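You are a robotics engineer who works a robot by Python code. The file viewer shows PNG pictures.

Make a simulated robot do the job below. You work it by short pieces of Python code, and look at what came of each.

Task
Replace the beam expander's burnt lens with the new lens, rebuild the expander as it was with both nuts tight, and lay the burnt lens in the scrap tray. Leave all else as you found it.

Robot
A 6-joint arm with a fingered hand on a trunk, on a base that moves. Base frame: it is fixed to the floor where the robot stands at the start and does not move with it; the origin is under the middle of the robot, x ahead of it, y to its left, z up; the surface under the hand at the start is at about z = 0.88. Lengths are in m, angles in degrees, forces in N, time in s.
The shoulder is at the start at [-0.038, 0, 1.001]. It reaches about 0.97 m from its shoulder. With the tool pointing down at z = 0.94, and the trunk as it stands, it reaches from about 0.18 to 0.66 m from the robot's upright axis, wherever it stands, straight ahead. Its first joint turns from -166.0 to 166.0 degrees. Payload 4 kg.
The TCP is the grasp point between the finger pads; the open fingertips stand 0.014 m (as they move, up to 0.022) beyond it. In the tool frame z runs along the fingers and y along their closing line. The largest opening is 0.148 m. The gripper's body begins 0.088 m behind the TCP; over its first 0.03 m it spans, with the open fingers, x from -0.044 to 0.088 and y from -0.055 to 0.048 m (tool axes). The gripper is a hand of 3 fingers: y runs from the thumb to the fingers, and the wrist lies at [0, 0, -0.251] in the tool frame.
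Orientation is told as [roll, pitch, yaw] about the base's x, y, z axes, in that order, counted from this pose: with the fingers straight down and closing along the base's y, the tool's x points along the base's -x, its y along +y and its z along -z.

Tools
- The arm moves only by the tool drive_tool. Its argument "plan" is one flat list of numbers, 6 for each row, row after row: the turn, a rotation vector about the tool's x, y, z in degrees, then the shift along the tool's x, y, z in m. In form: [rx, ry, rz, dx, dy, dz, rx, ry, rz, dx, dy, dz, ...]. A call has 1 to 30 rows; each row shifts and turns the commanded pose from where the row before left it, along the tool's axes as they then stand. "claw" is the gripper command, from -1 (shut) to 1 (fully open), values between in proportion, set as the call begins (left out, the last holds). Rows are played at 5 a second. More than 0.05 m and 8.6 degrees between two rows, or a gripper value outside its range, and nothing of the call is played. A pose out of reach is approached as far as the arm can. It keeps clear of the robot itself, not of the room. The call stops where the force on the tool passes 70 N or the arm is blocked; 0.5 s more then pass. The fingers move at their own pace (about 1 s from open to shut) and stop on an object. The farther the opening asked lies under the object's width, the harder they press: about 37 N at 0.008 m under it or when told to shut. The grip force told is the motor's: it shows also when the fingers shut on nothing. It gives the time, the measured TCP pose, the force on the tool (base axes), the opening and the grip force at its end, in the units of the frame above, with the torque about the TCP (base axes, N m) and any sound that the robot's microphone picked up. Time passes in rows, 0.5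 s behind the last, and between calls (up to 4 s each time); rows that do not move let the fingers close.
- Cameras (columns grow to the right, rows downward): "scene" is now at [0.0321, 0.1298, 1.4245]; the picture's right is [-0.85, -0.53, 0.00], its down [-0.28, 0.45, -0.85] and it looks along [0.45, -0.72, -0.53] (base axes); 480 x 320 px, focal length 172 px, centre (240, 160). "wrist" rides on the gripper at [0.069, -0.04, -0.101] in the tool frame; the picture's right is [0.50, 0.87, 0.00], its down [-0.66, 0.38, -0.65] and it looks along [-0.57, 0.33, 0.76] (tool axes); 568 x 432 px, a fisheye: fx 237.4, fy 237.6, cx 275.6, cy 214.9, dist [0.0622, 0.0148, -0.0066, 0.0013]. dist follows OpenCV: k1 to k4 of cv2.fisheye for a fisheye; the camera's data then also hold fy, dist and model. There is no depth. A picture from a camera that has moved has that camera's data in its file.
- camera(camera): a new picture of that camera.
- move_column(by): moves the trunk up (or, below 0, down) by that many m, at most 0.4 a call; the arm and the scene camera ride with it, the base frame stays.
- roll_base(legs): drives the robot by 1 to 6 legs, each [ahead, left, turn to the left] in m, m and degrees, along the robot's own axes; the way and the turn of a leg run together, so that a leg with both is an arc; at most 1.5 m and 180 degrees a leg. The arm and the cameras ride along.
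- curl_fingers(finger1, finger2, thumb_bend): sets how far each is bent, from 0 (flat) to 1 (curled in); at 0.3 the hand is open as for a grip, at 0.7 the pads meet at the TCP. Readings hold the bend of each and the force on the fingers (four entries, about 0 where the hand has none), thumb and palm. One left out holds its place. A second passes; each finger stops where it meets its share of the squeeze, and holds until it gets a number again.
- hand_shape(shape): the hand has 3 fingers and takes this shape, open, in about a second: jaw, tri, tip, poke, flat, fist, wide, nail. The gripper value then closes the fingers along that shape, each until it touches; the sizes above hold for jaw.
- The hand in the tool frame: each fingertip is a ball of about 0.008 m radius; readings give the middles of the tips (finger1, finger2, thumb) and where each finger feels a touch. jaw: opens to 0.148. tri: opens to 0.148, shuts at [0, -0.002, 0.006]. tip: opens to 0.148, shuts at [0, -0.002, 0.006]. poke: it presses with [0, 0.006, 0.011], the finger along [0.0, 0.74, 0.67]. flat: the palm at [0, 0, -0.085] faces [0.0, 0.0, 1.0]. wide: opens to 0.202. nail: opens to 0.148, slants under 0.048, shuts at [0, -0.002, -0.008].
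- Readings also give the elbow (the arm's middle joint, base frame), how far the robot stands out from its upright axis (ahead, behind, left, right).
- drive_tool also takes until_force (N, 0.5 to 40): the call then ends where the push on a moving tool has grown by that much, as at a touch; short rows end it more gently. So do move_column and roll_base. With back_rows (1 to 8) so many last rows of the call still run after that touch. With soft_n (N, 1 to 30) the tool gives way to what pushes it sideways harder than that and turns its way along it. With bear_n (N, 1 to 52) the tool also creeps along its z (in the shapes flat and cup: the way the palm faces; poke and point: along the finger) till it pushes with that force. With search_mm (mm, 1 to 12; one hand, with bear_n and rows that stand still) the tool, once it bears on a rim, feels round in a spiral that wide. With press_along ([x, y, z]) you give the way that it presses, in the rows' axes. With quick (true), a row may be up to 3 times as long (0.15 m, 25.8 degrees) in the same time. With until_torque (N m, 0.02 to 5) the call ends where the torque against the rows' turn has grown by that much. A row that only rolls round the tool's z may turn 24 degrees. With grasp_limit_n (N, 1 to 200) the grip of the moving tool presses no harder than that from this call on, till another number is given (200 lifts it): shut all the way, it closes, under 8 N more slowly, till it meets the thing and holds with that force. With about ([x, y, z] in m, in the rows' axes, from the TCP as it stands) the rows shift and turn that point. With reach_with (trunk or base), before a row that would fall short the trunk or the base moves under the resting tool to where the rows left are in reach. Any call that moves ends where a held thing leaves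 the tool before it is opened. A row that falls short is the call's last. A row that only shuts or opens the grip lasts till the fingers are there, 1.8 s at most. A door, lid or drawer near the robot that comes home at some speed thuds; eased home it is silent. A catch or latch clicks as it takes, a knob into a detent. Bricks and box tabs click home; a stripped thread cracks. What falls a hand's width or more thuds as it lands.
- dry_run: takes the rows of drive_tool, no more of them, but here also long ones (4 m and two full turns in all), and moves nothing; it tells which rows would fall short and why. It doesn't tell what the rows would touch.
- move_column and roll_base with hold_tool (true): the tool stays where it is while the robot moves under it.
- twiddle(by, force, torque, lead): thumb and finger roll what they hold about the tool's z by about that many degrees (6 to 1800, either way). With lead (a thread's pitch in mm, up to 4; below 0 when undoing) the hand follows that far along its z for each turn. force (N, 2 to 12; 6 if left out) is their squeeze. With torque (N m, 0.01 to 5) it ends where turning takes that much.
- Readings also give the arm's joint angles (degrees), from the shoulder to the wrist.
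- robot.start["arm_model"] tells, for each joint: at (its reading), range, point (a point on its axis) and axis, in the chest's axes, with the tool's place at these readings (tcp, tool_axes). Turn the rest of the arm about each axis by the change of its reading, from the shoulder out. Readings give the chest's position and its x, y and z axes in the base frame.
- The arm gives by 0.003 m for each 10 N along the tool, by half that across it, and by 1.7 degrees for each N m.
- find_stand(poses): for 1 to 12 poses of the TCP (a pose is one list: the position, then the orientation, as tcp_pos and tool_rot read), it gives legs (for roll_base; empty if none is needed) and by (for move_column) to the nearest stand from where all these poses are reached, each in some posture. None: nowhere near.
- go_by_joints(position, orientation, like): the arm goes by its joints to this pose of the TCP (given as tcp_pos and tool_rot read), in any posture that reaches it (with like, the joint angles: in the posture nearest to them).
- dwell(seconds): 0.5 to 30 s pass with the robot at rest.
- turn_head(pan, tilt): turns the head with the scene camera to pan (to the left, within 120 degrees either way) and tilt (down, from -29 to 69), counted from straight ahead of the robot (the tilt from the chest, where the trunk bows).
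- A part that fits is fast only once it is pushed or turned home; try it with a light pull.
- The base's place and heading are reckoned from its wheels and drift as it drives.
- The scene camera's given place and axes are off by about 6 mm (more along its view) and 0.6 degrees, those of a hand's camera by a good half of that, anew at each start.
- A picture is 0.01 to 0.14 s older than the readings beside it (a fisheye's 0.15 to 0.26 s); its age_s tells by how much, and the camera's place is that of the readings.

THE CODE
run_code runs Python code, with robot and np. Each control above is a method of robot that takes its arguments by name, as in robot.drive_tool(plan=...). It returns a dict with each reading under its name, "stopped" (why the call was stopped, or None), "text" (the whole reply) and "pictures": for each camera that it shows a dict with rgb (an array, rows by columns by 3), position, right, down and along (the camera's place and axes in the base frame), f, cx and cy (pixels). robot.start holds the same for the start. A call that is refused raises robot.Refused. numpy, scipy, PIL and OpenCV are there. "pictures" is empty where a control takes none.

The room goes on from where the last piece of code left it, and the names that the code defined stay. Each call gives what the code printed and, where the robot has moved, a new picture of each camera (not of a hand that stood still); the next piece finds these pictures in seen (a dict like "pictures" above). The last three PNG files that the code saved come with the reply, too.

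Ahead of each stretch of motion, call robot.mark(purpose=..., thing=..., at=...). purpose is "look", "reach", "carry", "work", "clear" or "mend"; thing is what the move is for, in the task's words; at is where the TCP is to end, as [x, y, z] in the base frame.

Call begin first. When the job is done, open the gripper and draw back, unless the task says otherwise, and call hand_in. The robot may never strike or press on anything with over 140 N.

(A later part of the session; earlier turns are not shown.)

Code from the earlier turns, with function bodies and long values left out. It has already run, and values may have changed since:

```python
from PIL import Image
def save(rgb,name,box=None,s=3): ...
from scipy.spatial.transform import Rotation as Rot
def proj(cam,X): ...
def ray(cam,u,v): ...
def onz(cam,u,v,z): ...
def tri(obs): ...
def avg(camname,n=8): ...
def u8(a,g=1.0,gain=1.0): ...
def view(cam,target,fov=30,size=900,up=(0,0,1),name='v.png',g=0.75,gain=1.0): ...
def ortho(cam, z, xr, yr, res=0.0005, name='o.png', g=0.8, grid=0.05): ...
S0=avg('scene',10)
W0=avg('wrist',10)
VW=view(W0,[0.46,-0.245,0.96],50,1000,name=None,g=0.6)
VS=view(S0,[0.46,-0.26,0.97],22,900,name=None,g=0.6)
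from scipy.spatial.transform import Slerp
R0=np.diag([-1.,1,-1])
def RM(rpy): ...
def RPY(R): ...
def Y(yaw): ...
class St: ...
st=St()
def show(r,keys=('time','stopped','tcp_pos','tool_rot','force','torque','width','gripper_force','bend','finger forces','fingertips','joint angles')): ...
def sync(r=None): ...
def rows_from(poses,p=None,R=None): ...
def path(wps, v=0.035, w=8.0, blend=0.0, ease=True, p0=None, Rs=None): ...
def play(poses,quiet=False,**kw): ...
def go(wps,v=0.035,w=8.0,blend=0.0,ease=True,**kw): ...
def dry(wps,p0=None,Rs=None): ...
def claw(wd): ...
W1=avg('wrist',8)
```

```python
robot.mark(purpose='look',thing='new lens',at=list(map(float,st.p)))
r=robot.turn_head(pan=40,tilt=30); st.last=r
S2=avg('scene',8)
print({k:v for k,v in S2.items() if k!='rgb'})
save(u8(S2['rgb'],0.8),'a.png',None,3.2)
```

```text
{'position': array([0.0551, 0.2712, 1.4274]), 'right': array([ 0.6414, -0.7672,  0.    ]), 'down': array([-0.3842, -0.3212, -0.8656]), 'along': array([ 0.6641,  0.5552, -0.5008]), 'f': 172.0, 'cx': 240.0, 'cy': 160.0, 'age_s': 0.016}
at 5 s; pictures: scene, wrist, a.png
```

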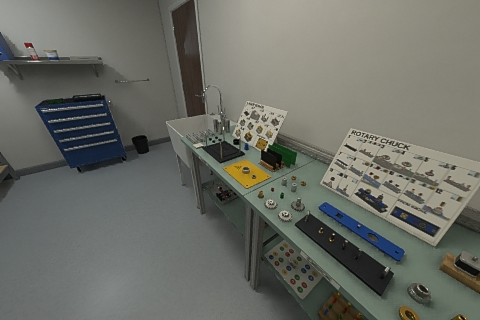

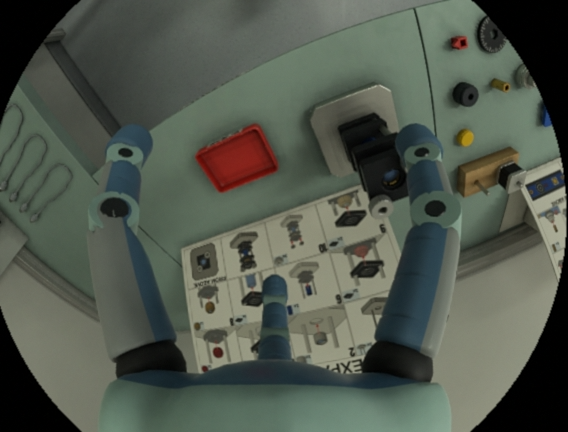

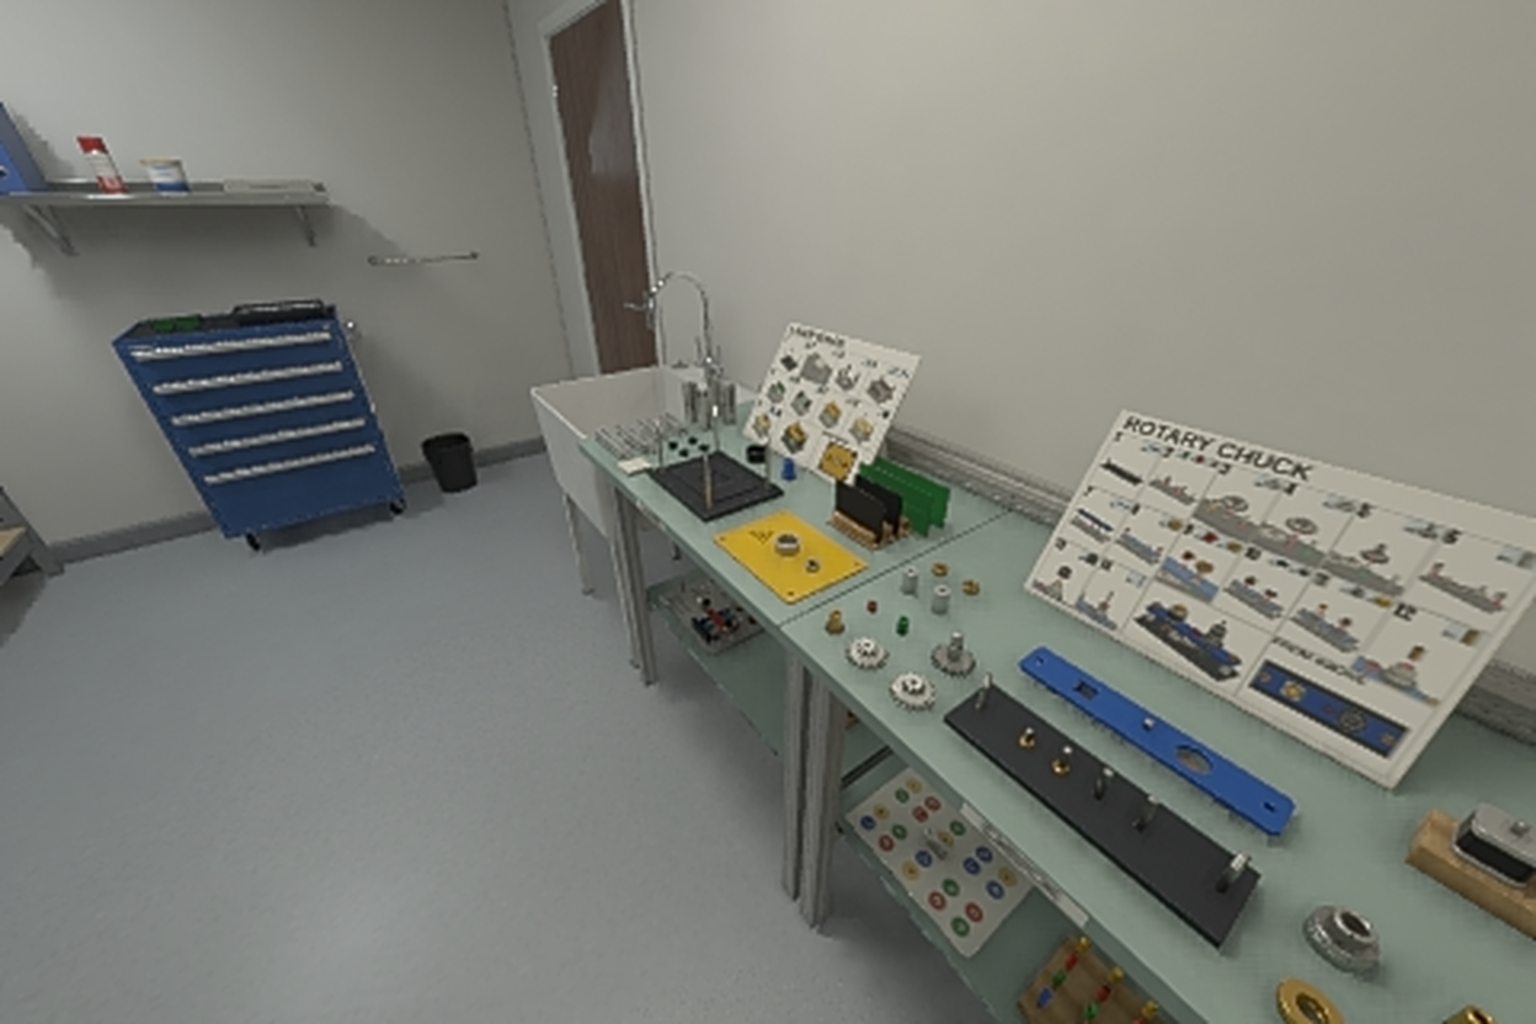

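```python
print(r['tcp_pos'],r['tool_rot'],r['chest position'],r['robot x, y, heading'])
robot.mark(purpose='look',thing='beam expander',at=list(map(float,st.p)))
r=robot.turn_head(pan=-30,tilt=30); st.last=r
print(r['tcp_pos'],r['tool_rot'],r['chest position'],r['robot x, y, heading'])
robot.mark(purpose='reach',thing='first nut of the beam expander',at=[0.418,-0.242,1.10])
r=go([([0.418,-0.242,1.105],Y(-120))],claw=claw(0.06))
W2=avg('wrist',8); S2=avg('scene',8)
ortho(W2,0.88,(0.05,0.65),(-0.9,-0.1),0.0007,'o1.png')
save(u8(W2['rgb'],0.8),'a.png',None,2.5)
```

```text
[0.3307, -0.3353, 1.1205] [-0.3, -0.1, -69.8] [-0.0659, -0.0001, 1.0066] [-0.0032, 0.003, 0.0]
[0.3307, -0.3353, 1.1205] [-0.3, -0.1, -69.8] [-0.0659, -0.0001, 1.0066] [-0.0032, 0.003, 0.0]
time=8.4 | stopped=None | tcp_pos=[0.418, -0.2407, 1.1053] | tool_rot=[-0.2, 0.1, -120.2] | force=[-0.9, -0.4, -0.5] | torque=[0.0, 0.01, 0.0] | width=0.0569 | gripper_force=0.0 | bend=[0.57, 0.57, 0.53] | finger forces=[0.0, 0.0, 0.0, 0.0, 0.0, 0.0] | fingertips=[[0.0271, 0.0167, 0.0049], [-0.0277, 0.0163, 0.0047], [-0.0001, -0.0364, 0.0045]] | joint angles=[32.5, 11.3, 0.0, 72.0, 6.1, 87.3, -2.2]
   >> ["joints allow a turn about the tool's z of: [170.0, -170.0]"]
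   cmd-meas mm [ 0.  -1.3 -0.3] deg [-0.19 -0.12  0.2 ]
at 8 s; pictures: scene, wrist, o1.png, a.png
```

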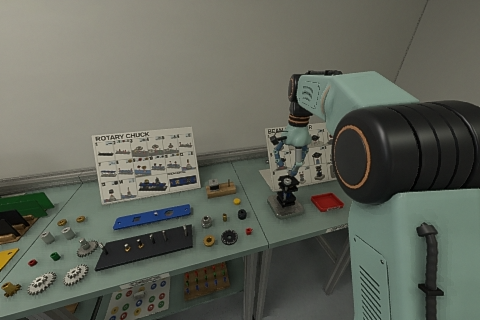

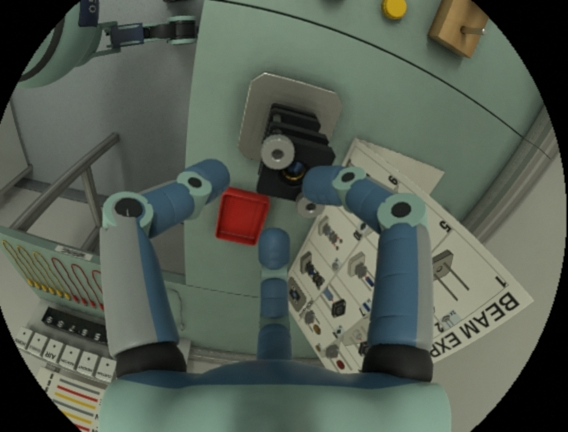

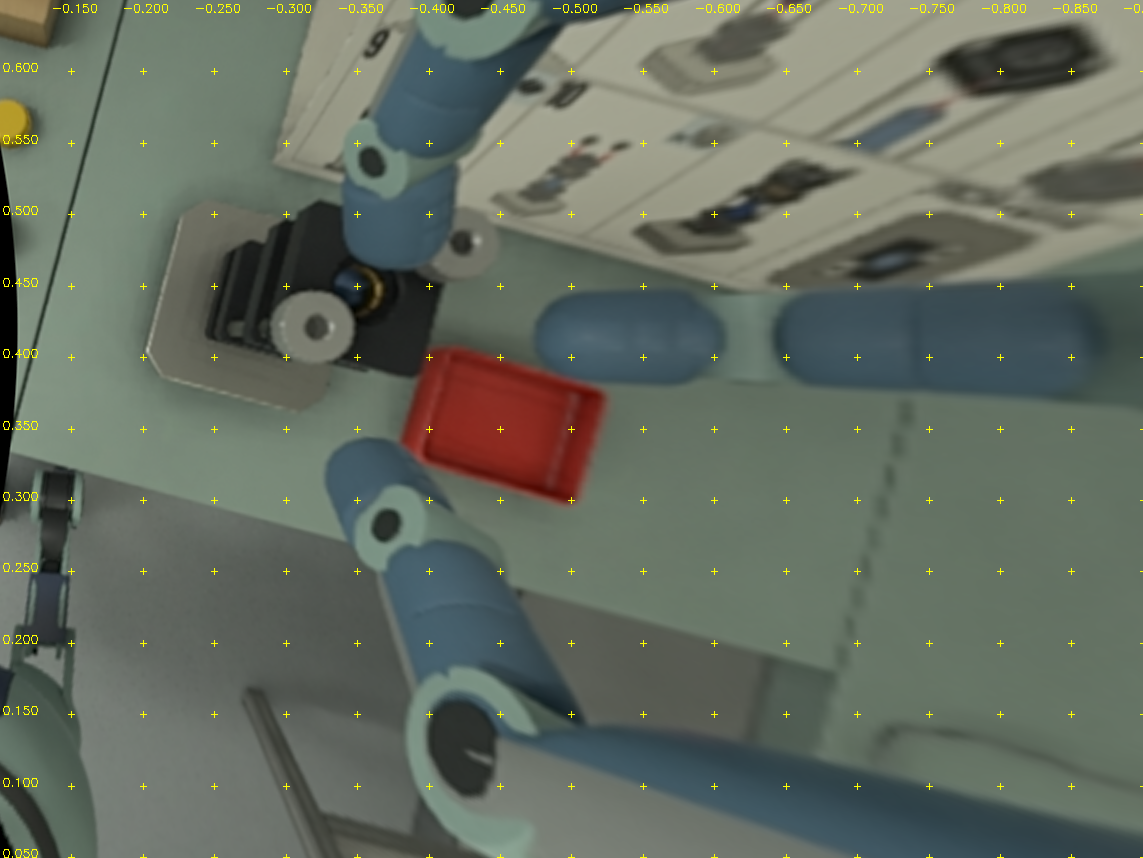

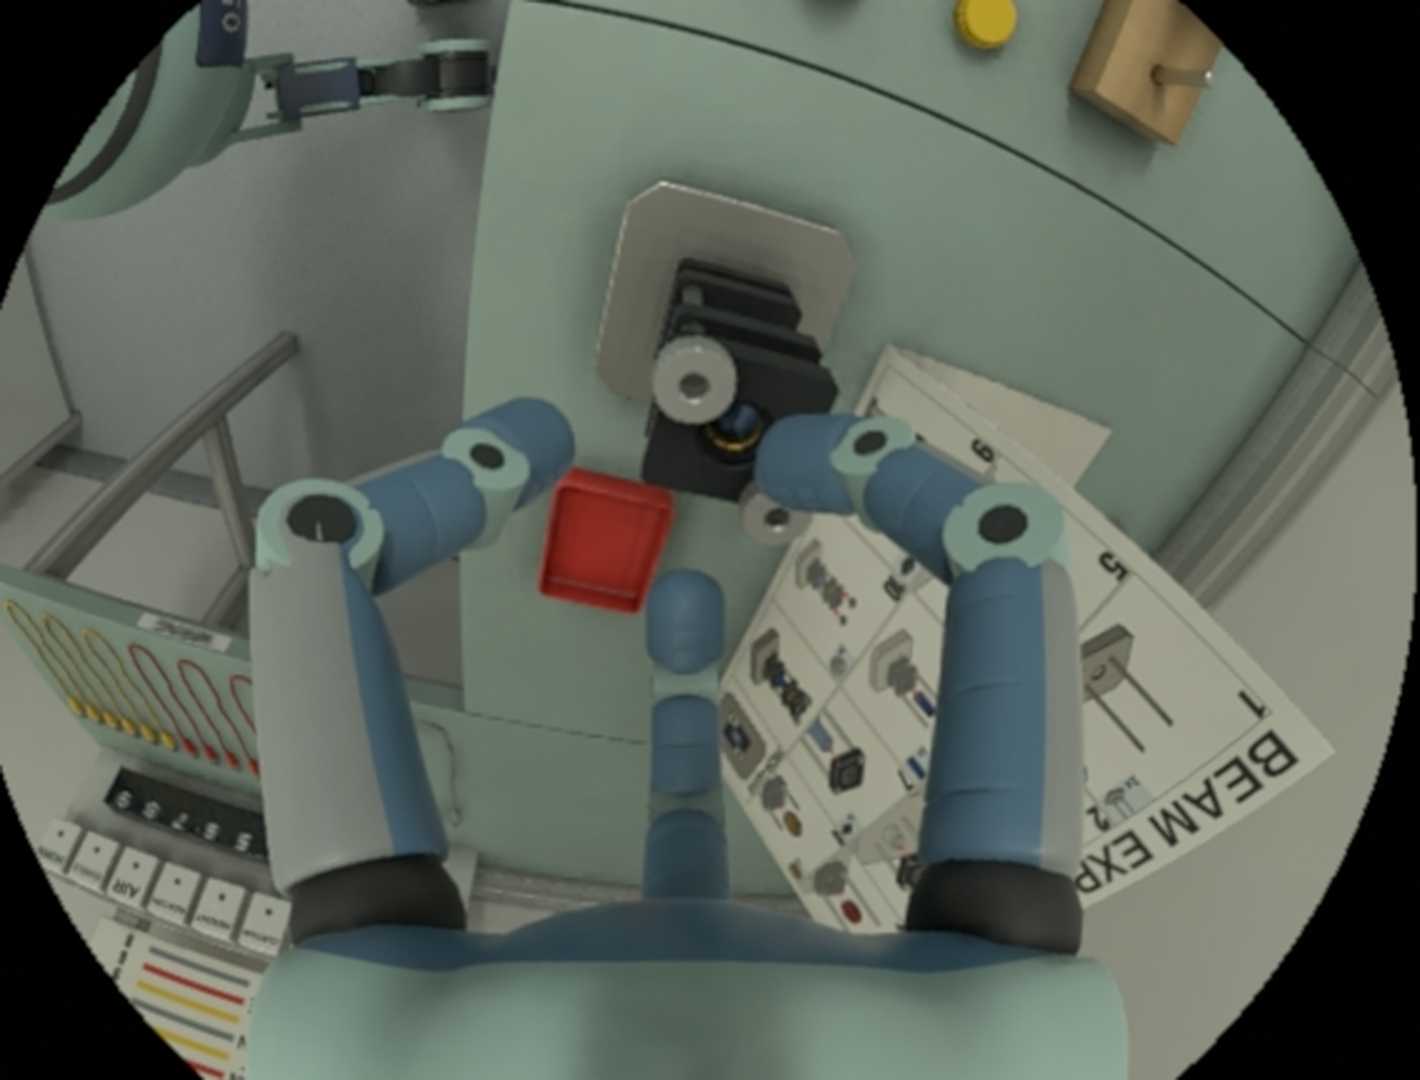

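```python
import os
print(sorted(os.listdir('.')))
save(u8(S2['rgb'],0.8),'a.png',None,3.2)
save(u8(W0['rgb'],0.7),'b.png',(400,230,568,400),6)
```

```text
['.link', '.mark', '.new', '.shown', 'a.png', 'b.png', 'now.json', 'o1.png', 'o2.png', 'pics', 'printed.txt', 'v.png', 'v2.png']
at 8 s; pictures: a.png, b.png
```

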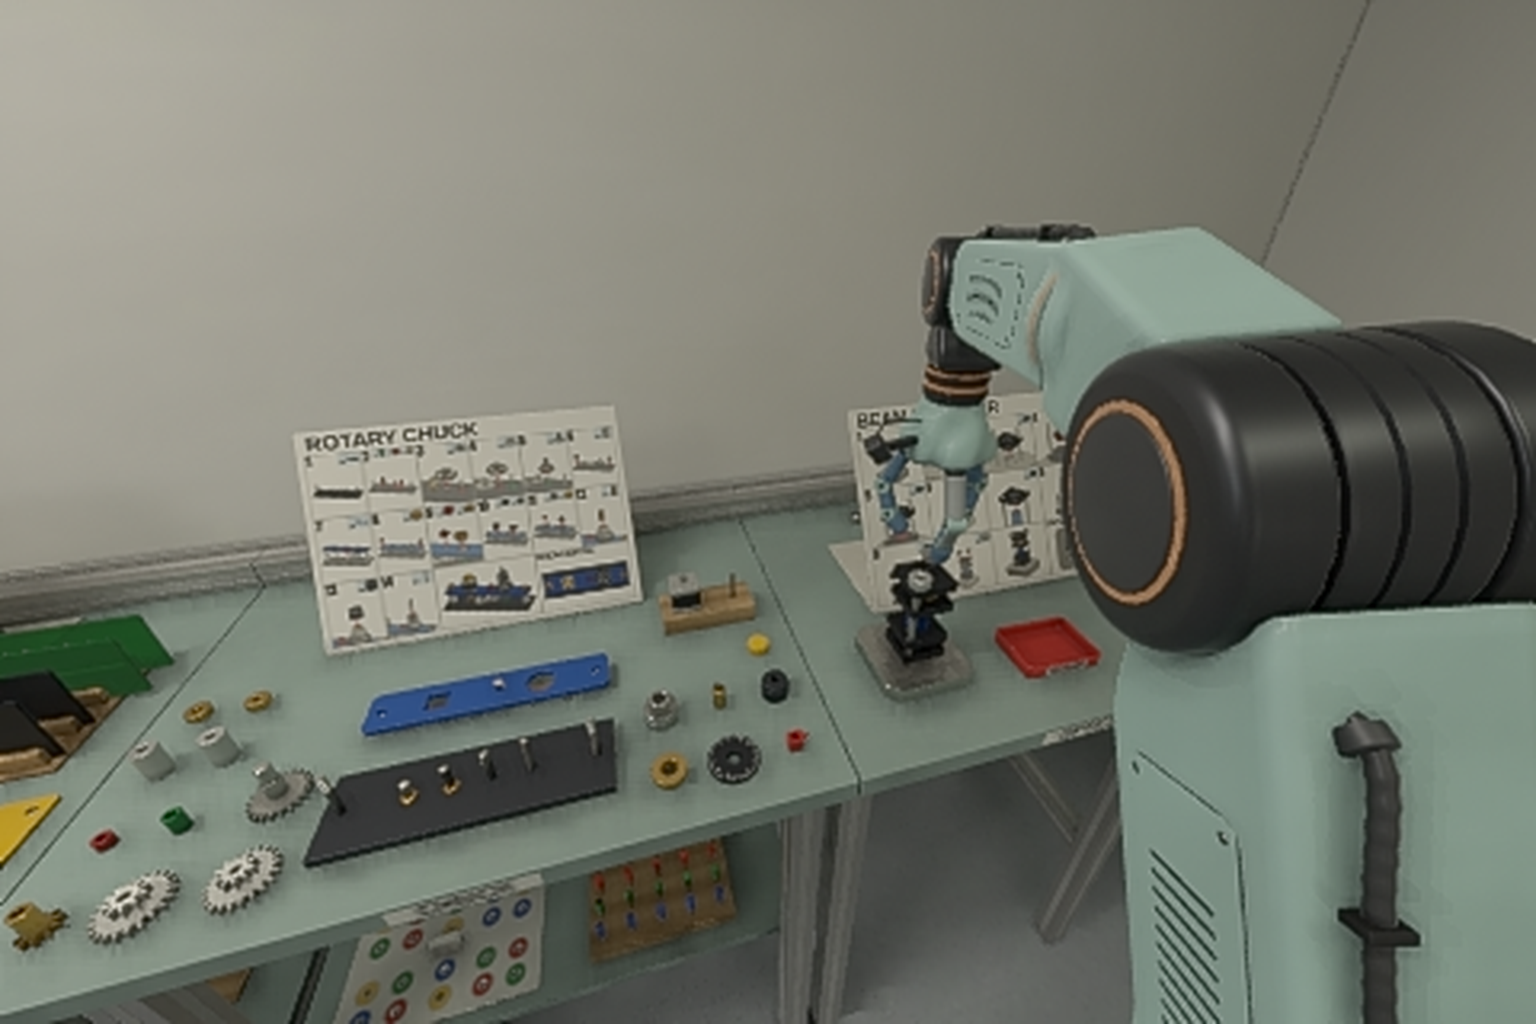

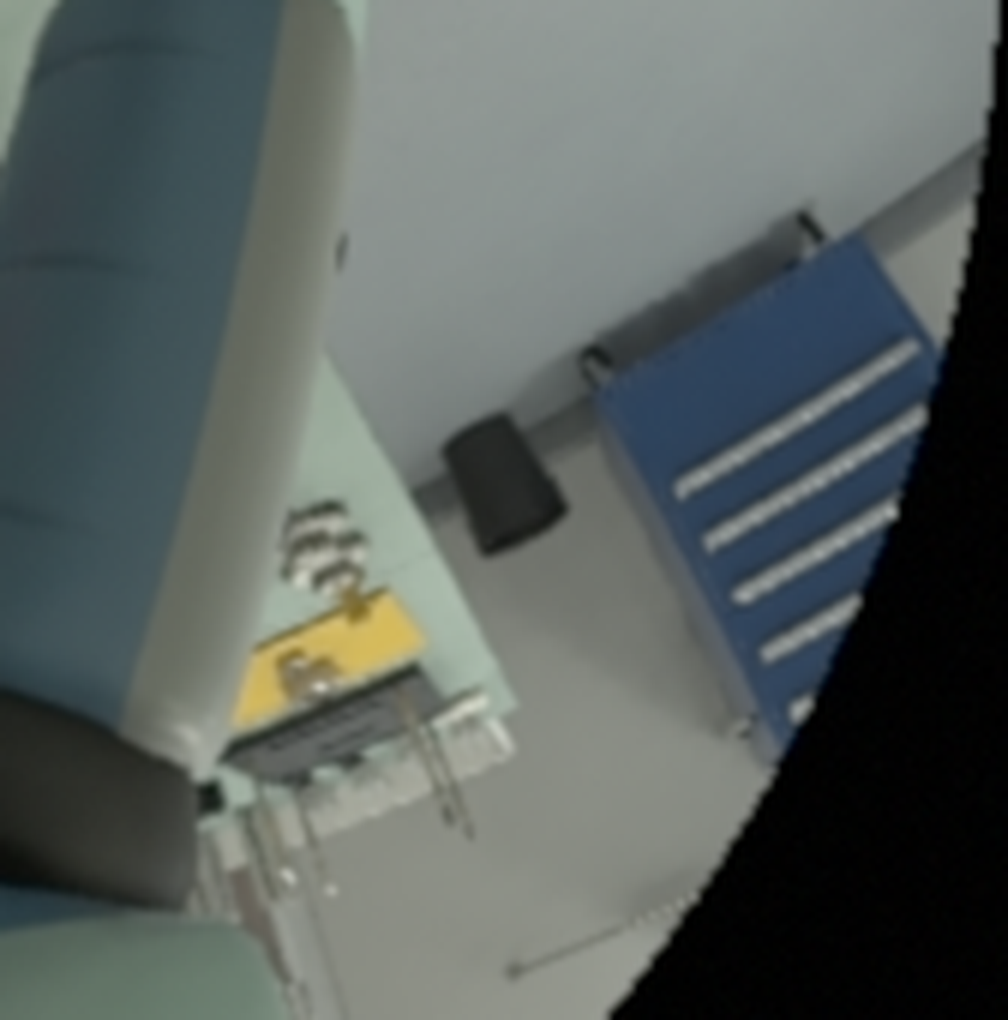

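```python
S2=avg('scene',25); W2=avg('wrist',20)
VS=view(S2,S2['position']+ray(S2,855/3.2,517/3.2),18,900,name='a.png',g=0.7)
VW=view(W2,W2['position']+ray(W2,1115/2.5,530/2.5),25,900,name='b.png',g=0.7)
print(tri([(S2,855/3.2,517/3.2),(W2,1115/2.5,528/2.5)]))
print(onz(S2,855/3.2,517/3.2,0.89),onz(W2,1115/2.5,528/2.5,0.89))
```

```text
(array([ 0.71233863, -0.38799418,  0.93393159]), [array([-0.2, -0.1]), array([-0.5,  0.2])])
[ 0.76876629 -0.43726781  0.89      ] [ 0.76079516 -0.4241156   0.89      ]
at 8 s; pictures: a.png, b.png
```

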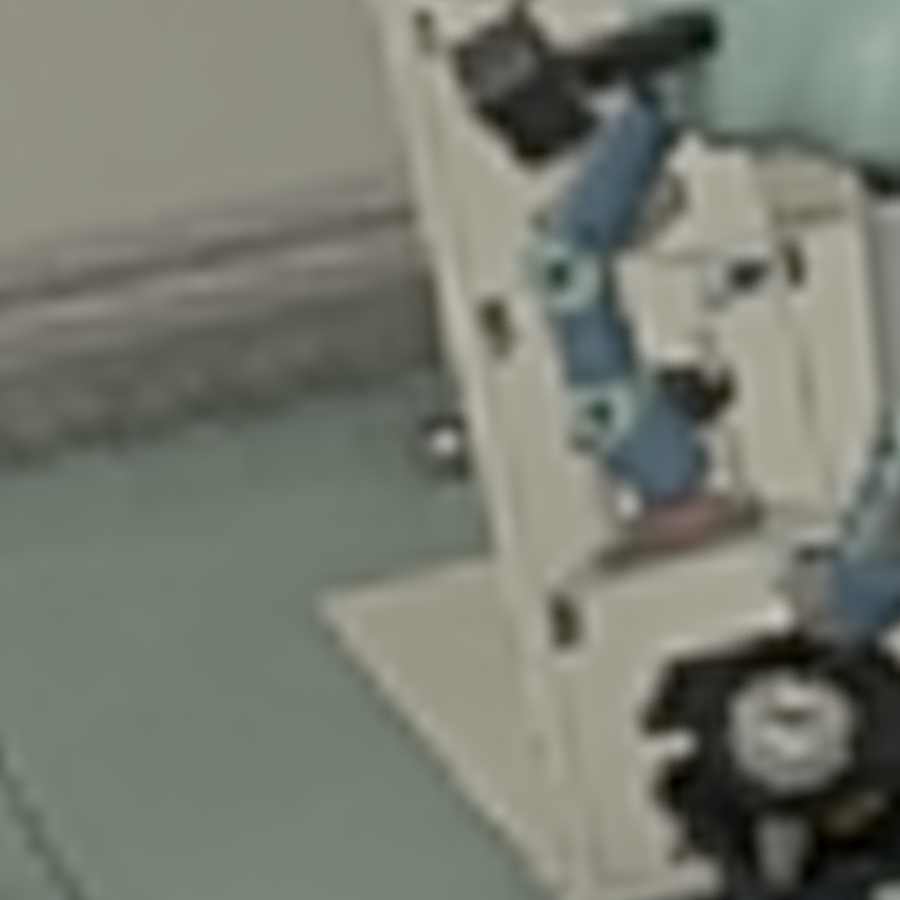

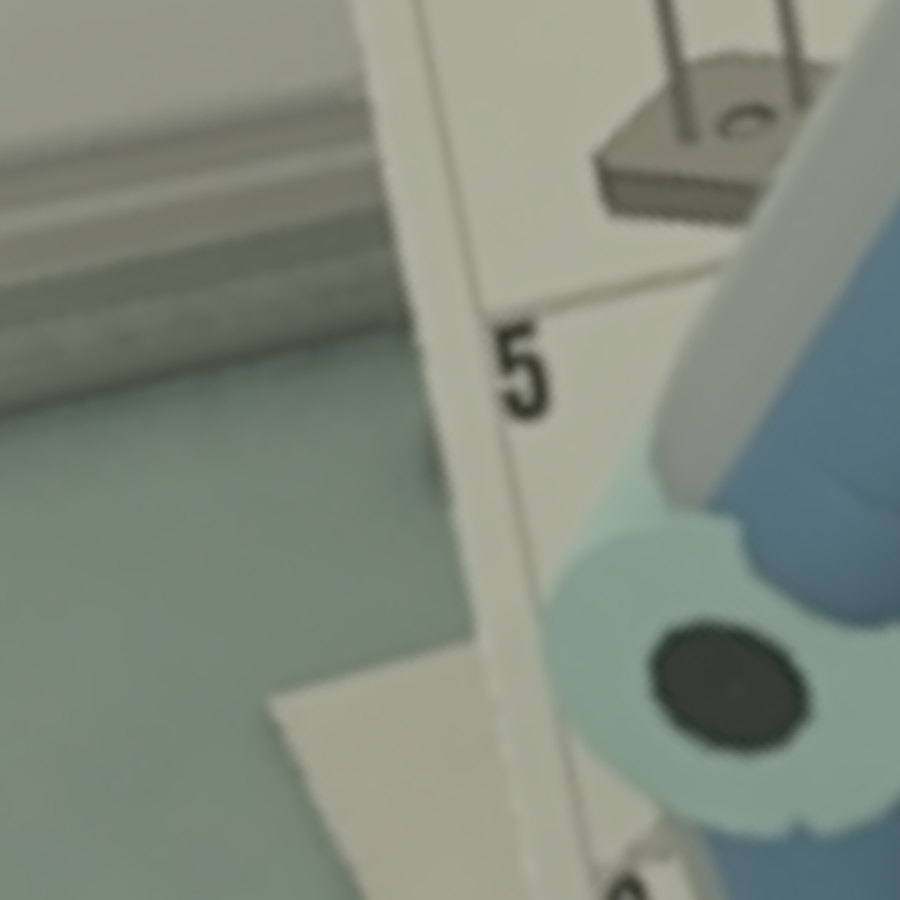

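```python
print(sorted(os.listdir('pics'))[:200])
print('poster top-left',tri([(S2,848/3.2,410/3.2),(W2,1335/2.5,750/2.5)]))
print('poster low-left',tri([(S2,872/3.2,612/3.2),(W2,890/2.5,346/2.5)]))
print('poster foot back-left',tri([(VS,320,598),(VW,270,700)]))
```

```text
['000_scene.json', '000_scene.png', '000_wrist.json', '000_wrist.png', '001_scene.json', '001_scene.png', '001_wrist.json', '001_wrist.png', '002_scene.json', '002_scene.png', '003_scene.json', '003_scene.png', '004_scene.json', '004_scene.png', '005_scene.json', '005_scene.png', '006_scene.json', '006_scene.png', '007_scene.json', '007_scene.png', '008_scene.json', '008_scene.png', '009_scene.json', '009_scene.png', '010_scene.json', '010_scene.png', '011_scene.json', '011_scene.png', '012_wrist.json', '012_wrist.png', '013_wrist.json', '013_wrist.png', '014_wrist.json', '014_wrist.png', '015_wrist.json', '015_wrist.png', '016_wrist.json', '016_wrist.png', '017_wrist.json', '017_wrist.png', '018_wrist.json', '018_wrist.png', '019_wrist.json', '019_wrist.png', '020_wrist.json', '020_wrist.png', '021_wrist.json', '021_wrist.png', '022_wrist.json', '022_wrist.png', '025_wrist.json', '025_wrist.png', '026_wrist.json', '026_wrist.png', '027_wrist.json', '027_wrist.png', '028_wrist.json', '028_wrist.png', '029_wrist.json', '029_wrist.png', '030_wrist.json', '030_wrist.png', '031_wrist.json', '031_wrist.png', '032_wrist.json', '032_wrist.png', '033_scene.json', '033_scene.png', '034_scene.json', '034_scene.png', '035_scene.json', '035_scene.png', '036_scene.json', '036_scene.png', '037_scene.json', '037_scene.png', '038_scene.json', '038_scene.png', '039_scene.json', '039_scene.png', '040_scene.json', '040_scene.png', '041_scene.json', '041_scene.png', '041_wrist.json', '041_wrist.png', '043_scene.json', '043_scene.png',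 '044_scene.json', '044_scene.png', '045_scene.json', '045_scene.png', '046_scene.json', '046_scene.png', '047_scene.json', '047_scene.png', '048_scene.json', '048_scene.png', '049_scene.json', '049_scene.png', '050_scene.json', '050_scene.png', '051_scene.json', '051_scene.png', '051_wrist.json', '051_wrist.png', '054_wrist.json', '054_wrist.png', '055_wrist.json', '055_wrist.png', '056_wrist.json', '056_wrist.png', '057_wrist.json', '057_wrist.png', '058_wrist.json', '058_wrist.png', '059_wrist.json', '059_wrist.png', '060_wrist.json', '060_wrist.png', '061_wrist.json', '061_wrist.png', '062_scene.json', '062_scene.png', '063_scene.json', '063_scene.png', '064_scene.json', '064_scene.png', '065_scene.json', '065_scene.png', '066_scene.json', '066_scene.png', '067_scene.json', '067_scene.png', '068_scene.json', '068_scene.png', '069_scene.json', '069_scene.png', '070_scene.json', '070_scene.png', '070_wrist.json', '070_wrist.png', '071_scene.json', '071_scene.png', '072_scene.json', '072_scene.png', '073_scene.json', '073_scene.png', '074_scene.json', '074_scene.png', '075_scene.json', '075_scene.png', '076_scene.json', '076_scene.png', '077_scene.json', '077_scene.png', '078_scene.json', '078_scene.png', '079_scene.json', '079_scene.png', '080_scene.json', '080_scene.png', '081_scene.json', '081_scene.png', '082_scene.json', '082_scene.png', '083_scene.json', '083_scene.png', '084_scene.json', '084_scene.png', '085_scene.json', '085_scene.png', '086_scene.json', '086_scene.png', '087_scene.json', '087_scene.png', '088_scene.json', '088_scene.png', '089_scene.json', '089_scene.png', '090_scene.json', '090_scene.png', '091_scene.json', '091_scene.png', '092_scene.json', '092_scene.png', '093_scene.json', '093_scene.png', '094_scene.json', '094_scene.png', '095_scene.json',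 '095_scene.png', '096_wrist.json', '096_wrist.png', '097_wrist.json', '097_wrist.png', '098_wrist.json', '098_wrist.png', '099_wrist.json', '099_wrist.png']
poster top-left (array([ 0.69558992, -0.33956261,  1.14273598]), [array([-0.4,  0.3]), array([-0.8,  2.1])])
poster low-left (array([ 0.53518316, -0.28824878,  0.88973311]), [array([0.1, 0. ]), array([ 0.2, -0.2])])
poster foot back-left (array([ 0.70573269, -0.32928823,  0.89918623]), [array([8. , 3.5]), array([-12.2,  -5.6])])
at 8 s; pictures: none, as the robot has not moved
```

```python
ims=[np.array(Image.open('pics/%03d_scene.png'%i).convert('RGB')).astype(float) for i in range(43,52)]
SL=dict(position=np.array([0.0551, 0.2712, 1.4274]),right=np.array([ 0.6414, -0.7672,  0.]),down=np.array([-0.3842, -0.3212, -0.8656]),along=np.array([ 0.6641,  0.5552, -0.5008]),f=172.,cx=240.,cy=160.,rgb=np.mean(ims,0))
save(u8(SL['rgb'],0.7),'a.png',(20,80,130,130),12)
save(u8(SL['rgb'],0.7),'b.png',(170,95,330,230),8)
save(u8(S2['rgb'],0.7),'c.png',(250,145,290,180),25)
print(onz(SL,70,170,0))
```

```text
[7.53559928e-02 3.62470820e+00 2.22044605e-16]
at 8 s; pictures: a.png, b.png, c.png
```

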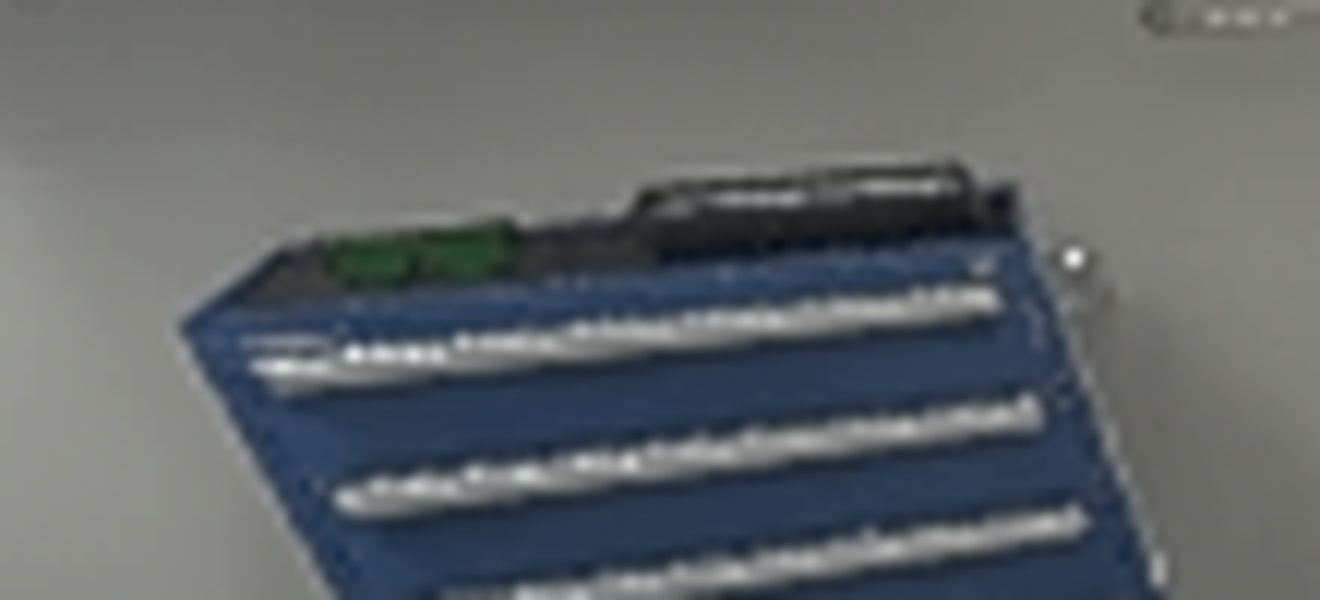

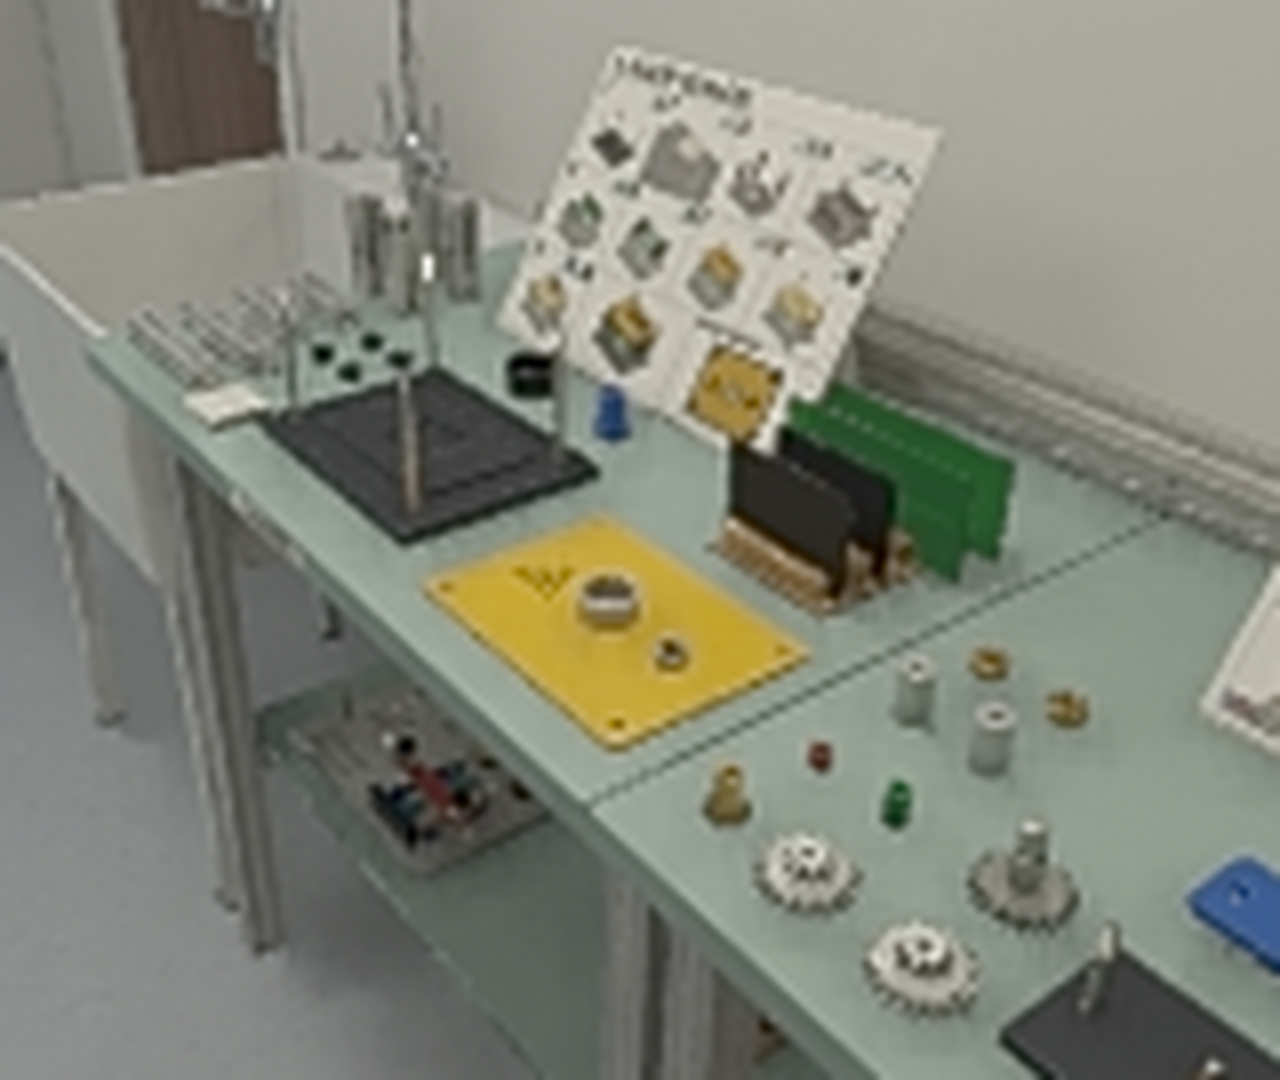

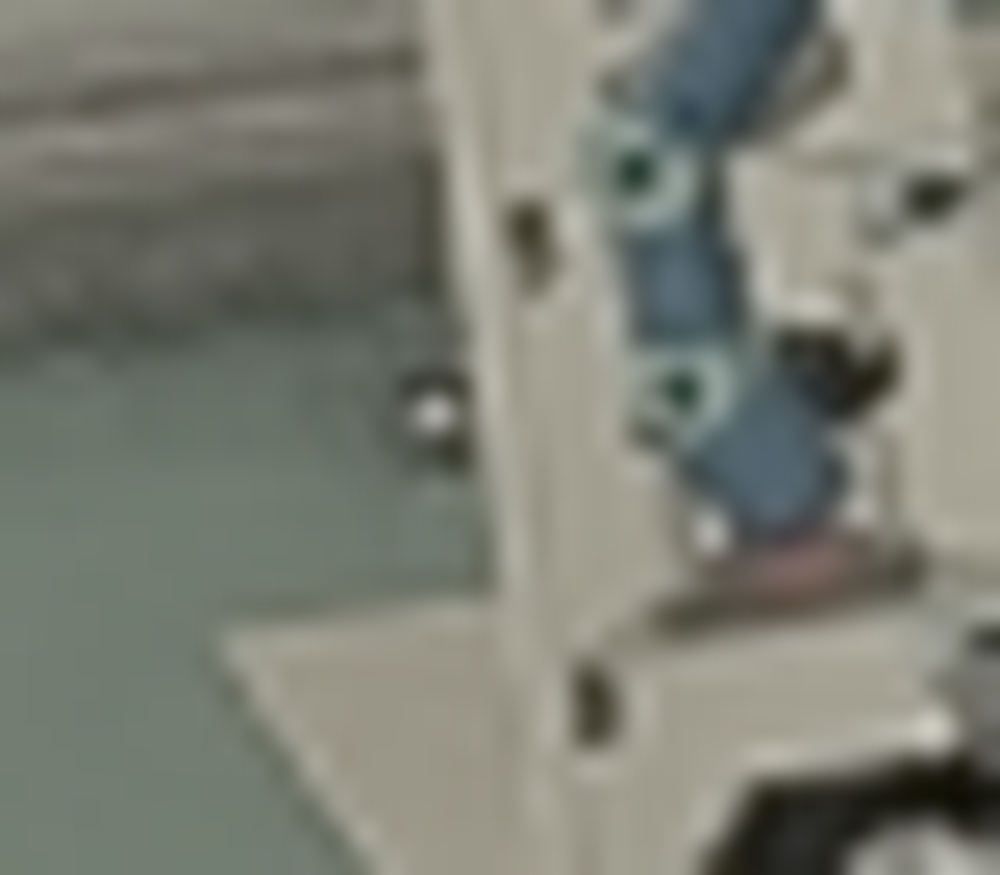

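```python
print(st.last['text'])
print('bench legs floor',onz(S0,690/3.2,1003/3.2,0),onz(S0,665/3.2,1010/3.2,0),onz(S0,860/3.2,820/3.2,0),onz(S2,1048/3.2,940/3.2,0))
print('seam back',onz(S2,742/3.2,519/3.2,0.88),onz(W2,1305/2.5,345/2.5,0.88),'seam front',onz(S2,860/3.2,780/3.2,0.88),onz(W2,510/2.5,1/2.5,0.88))
print('rail top back',tri([(W2,1378/2.5,395/2.5),(S2,740/3.2,487/3.2)]))
print('other poster right low',onz(S2,643/3.2,600/3.2,0.88),'top',tri([(S2,613/3.2,405/3.2),(S0,235/3.2,449/3.2)]))
print('wood block',onz(S2,755/3.2,615/3.2,0.88),onz(S2,665/3.2,632/3.2,0.88))
view(W0,W0['position']+ray(W0,450,50),60,900,name='a.png')
view(W2,W2['position']+ray(W2,120,40),60,900,name='b.png')
def tiltR(az_lean,theta,spin=0):
    # tool leans (wrist toward az_lean) by theta; spin = azimuth of finger2 relative to the far side
    yaw=az_lean+180+spin-30
    ax=np.array([-np.sin(np.radians(az_lean)),np.cos(np.radians(az_lean)),0])
    return Rot.from_rotvec(ax*np.radians(theta)).as_matrix()@Y(yaw)
for az,th in ((90,0),(90,20),(105,30),(105,45),(120,45)):
    R=tiltR(az,th)
    print(az,th,np.round(R[:,2],2),robot.find_stand(poses=[[0.765,-0.43,0.895]+[float(x) for x in RPY(R)]])['text'])
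```

```text
time: 8.4
tcp_pos: [0.418, -0.2407, 1.1053]
tool_rot: [-0.2, 0.1, -120.2]
force: [-0.9, -0.4, -0.5]
torque: [0.0, 0.01, 0.0]
width: 0.0569
gripper_force: 0.0
shape: jaw
bend: [0.57, 0.57, 0.53]
finger forces: [0.0, 0.0, 0.0, 0.0, 0.0, 0.0]
fingertips: [[0.0271, 0.0167, 0.0049], [-0.0277, 0.0163, 0.0047], [-0.0001, -0.0364, 0.0045]]
joint angles: [32.5, 11.3, 0.0, 72.0, 6.1, 87.3, -2.2]
elbow: [0.1257, -0.0601, 1.3361]
joints allow a turn about the tool's z of: [170.0, -170.0]
trunk travel left (down, up): [-0.15, 0.167]
robot x, y, heading: [-0.0032, 0.003, 0.0]
stands out: [0.486, 0.316, 0.366, 0.312]
chest position: [-0.0659, -0.0001, 1.0066]
chest axes: [[0.9806, 0.0, -0.1961], [0.0, 1.0, 0.0], [0.1961, 0.0, 0.9806]]
head pan, tilt: [-30.0, 30.1]
bench legs floor [ 0.38893088 -0.14397025  0.        ] [ 0.42436354 -0.10894014  0.        ] [ 0.24964632 -0.66508228  0.        ] [ 2.56532726e-01 -6.63038169e-01  2.22044605e-16]
seam back [ 0.88558976 -0.25353877  0.88      ] [ 0.88450614 -0.25089685  0.88      ] seam front [ 0.33451134 -0.10824399  0.88      ] [ 0.33430229 -0.10757378  0.88      ]
rail top back (array([ 0.88550897, -0.25093616,  0.95279773]), [array([-0.8, -0.7]), array([-0. , -0.3])])
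other poster right low [ 0.74436302 -0.00573354  0.88      ] top (array([ 0.91612015, -0.04508429,  1.1351171 ]), [array([-0. ,  0.3]), array([-0.1, -0.4])])
wood block [ 0.62635803 -0.13966707  0.88      ] [ 0.65886545 -0.00940091  0.88      ]
90 0 [ 0.  0. -1.] legs: [[0.15, -0.375, 0.0]]
by: 0.1
90 20 [-0.   -0.34 -0.94] legs: [[0.15, -0.375, 0.0]]
by: 0.1
105 30 [ 0.13 -0.48 -0.87] legs: [[0.15, -0.375, 0.0]]
by: 0.1
105 45 [ 0.18 -0.68 -0.71] legs: [[0.15, -0.375, 0.0]]
by: 0.1
120 45 [ 0.35 -0.61 -0.71] legs: [[0.15, -0.375, 0.0]]
by: 0.0
at 8 s; pictures: scene, wrist, a.png, b.png
```

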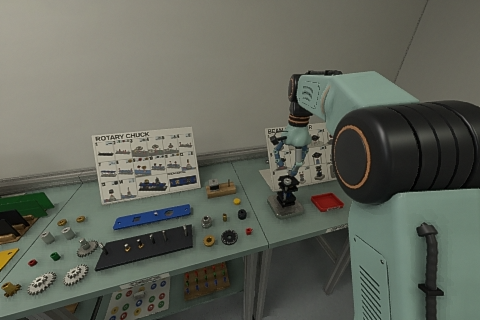

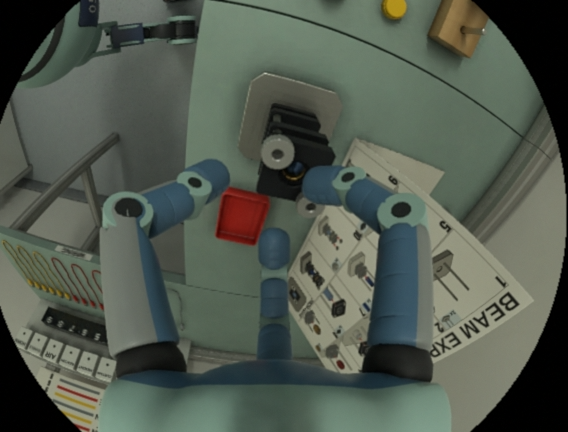

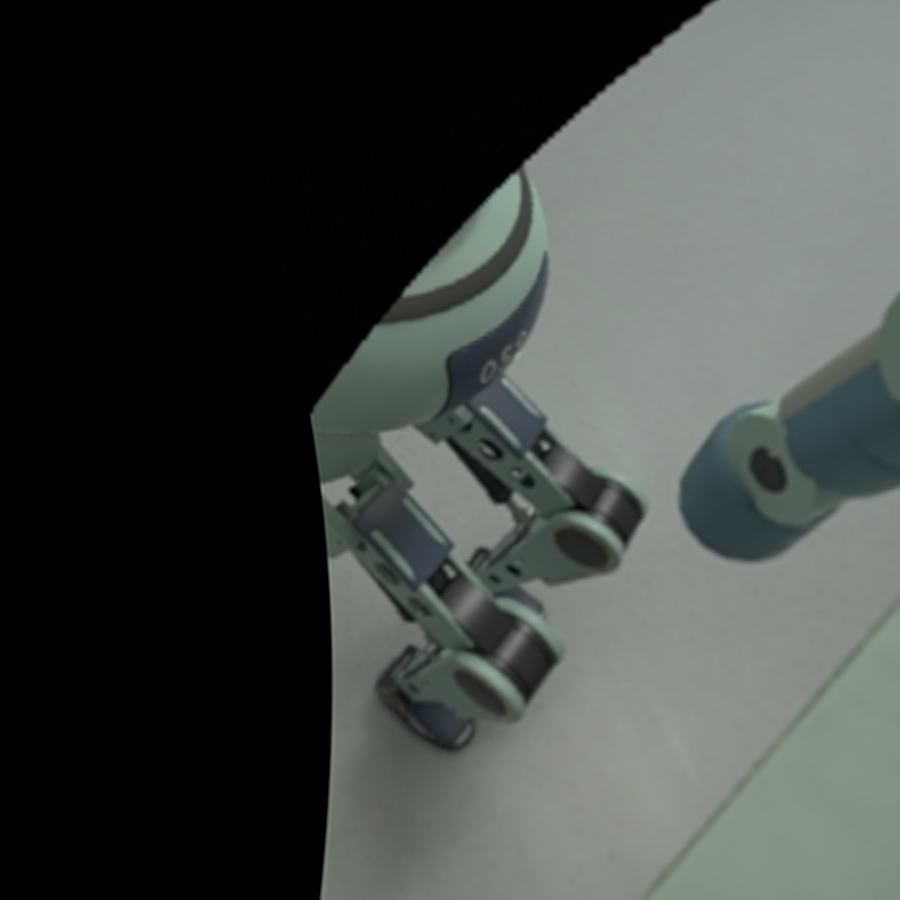

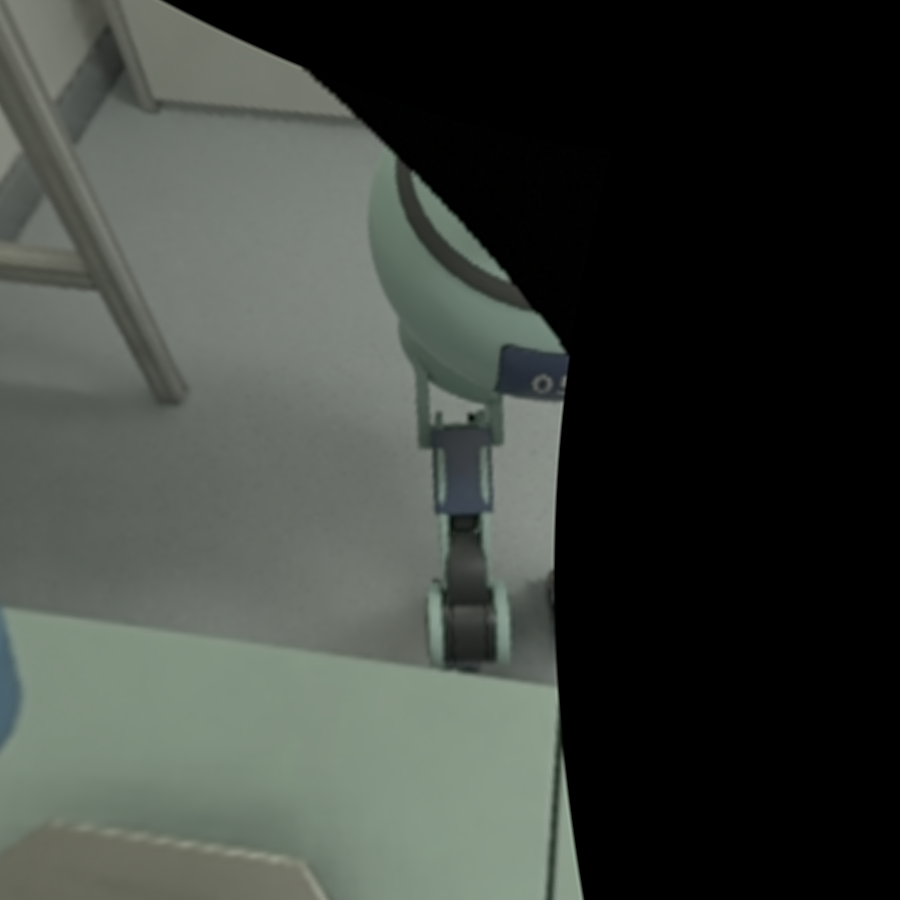

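```python
VA=view(W0,W0['position']+ray(W0,450,50),60,900,name=None); VB=view(W2,W2['position']+ray(W2,120,40),60,900,name=None)
print('label corner',tri([(VA,452,355),(VB,505,347)]),tri([(VA,445,412),(VB,497,392)]))
print('right knee',tri([(VA,515,670),(VB,468,630)]))
print('left knee',onz(VA,600,515,0.45),'toe',onz(VA,460,735,0.03))
print('signal bench leg',onz(VB,172,398,0))
AM=robot.start['arm_model']
J=[0,1,3,4,5,6]
def fk(q,chest=None,all=False):
    # q: 7 readings; returns base-frame pose
    cp,ca=chest if chest is not None else (np.array(st.last['chest position']),np.array(st.last['chest axes']).T)
    R=np.eye(3); t=np.zeros(3); pts=[]
    for j in J:
        a=np.array(AM['axis'][j]); a=a/np.linalg.norm(a); p=np.array(AM['point'][j])
        pts.append(cp+ca@(R@p+t))
        Rj=Rot.from_rotvec(a*np.radians(q[j]-AM['at'][j])).as_matrix()
        t=R@(p-Rj@p)+t; R=R@Rj
    P=cp+ca@(R@np.array(AM['tcp'])+t); Rt=ca@R@np.array(AM['tool_axes']).T
    return (P,Rt,pts) if all else (P,Rt)
from scipy.optimize import least_squares
RG=np.array(AM['range'])[J]
def ik(p,R,q0=None,chest=None):
    q0=np.array(st.last['joint angles'] if q0 is None else q0,float)
    def res(x):
        q=np.zeros(7); q[J]=x; P,Rt=fk(q,chest)
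        return np.r_[(P-p)*1000,Rot.from_matrix(R@Rt.T).as_rotvec(degrees=True)*3]
    s=least_squares(res,np.clip(q0[J],RG[:,0]+.01,RG[:,1]-.01),bounds=(RG[:,0],RG[:,1]))
    q=np.zeros(7); q[J]=s.x
    return q,np.linalg.norm(s.fun)
P,Rt,pts=fk(st.last['joint angles'],all=True); print(P,RPY(Rt),np.round(pts,3))
print(np.linalg.norm(pts[2]-pts[1]),np.linalg.norm(pts[4]-pts[2]),np.linalg.norm(P-pts[4]))
UB=np.array([np.cos(np.radians(-14.6)),np.sin(np.radians(-14.6)),0]); VBv=np.array([-UB[1],UB[0],0])
def uv(p): p=np.asarray(p,float); return np.round([p@UB,p@VBv,p[2]],3)
def xyz(u,v,z): return u*UB+v*VBv+np.array([0,0,z])
for n,p in dict(lens=[0.765,-0.43,.89],ptl=[0.6956,-0.3396,1.143],pll=[0.535,-0.288,.89],foot=[0.72,-0.335,.885],rail=[0.885,-0.251,.95],front=[0.3344,-0.108,.88],op=[0.744,-0.0057,.88],opt=[0.916,-0.045,1.135],exp=[0.432,-0.267,1.04],leg=[0.389,-0.144,0],wood=[0.626,-0.14,.88]).items(): print(n,uv(p))
```

```text
label corner (array([ 0.04068825, -0.07461581,  0.74480687]), [array([-0.7, -1.7]), array([-0.4,  1.6])]) (array([ 0.03593332, -0.07688194,  0.68138114]), [array([-0.6, -1.6]), array([-0.5,  1.5])])
right knee (array([ 0.14002443, -0.1117391 ,  0.39048137]), [array([-2.2, -6.1]), array([-2.6,  5.2])])
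left knee [0.14054991 0.05335117 0.45      ] toe [ 0.07981868 -0.10923051  0.03      ]
signal bench leg [-0.52449984 -0.58656791  0.        ]
[ 0.42063508 -0.24101242  1.10494528] [-1.55649663e-01  5.19672476e-02 -1.20096623e+02] [[-0.069 -0.     0.836]
 [-0.036 -0.     1.001]
 [ 0.126 -0.06   1.335]
 [ 0.223 -0.116  1.367]
 [ 0.421 -0.242  1.356]
 [ 0.421 -0.241  1.286]]
0.37627992010075995 0.3477152055477867 0.250699248006698
lens [ 0.849 -0.223  0.89 ]
ptl [ 0.759 -0.153  1.143]
pll [ 0.59  -0.144  0.89 ]
foot [ 0.781 -0.143  0.885]
rail [ 0.92 -0.02  0.95]
front [ 0.351 -0.02   0.88 ]
op [0.721 0.182 0.88 ]
opt [0.898 0.187 1.135]
exp [ 0.485 -0.149  1.04 ]
leg [ 0.413 -0.041  0.   ]
wood [0.641 0.022 0.88 ]
at 8 s; pictures: none, as the robot has not moved
```

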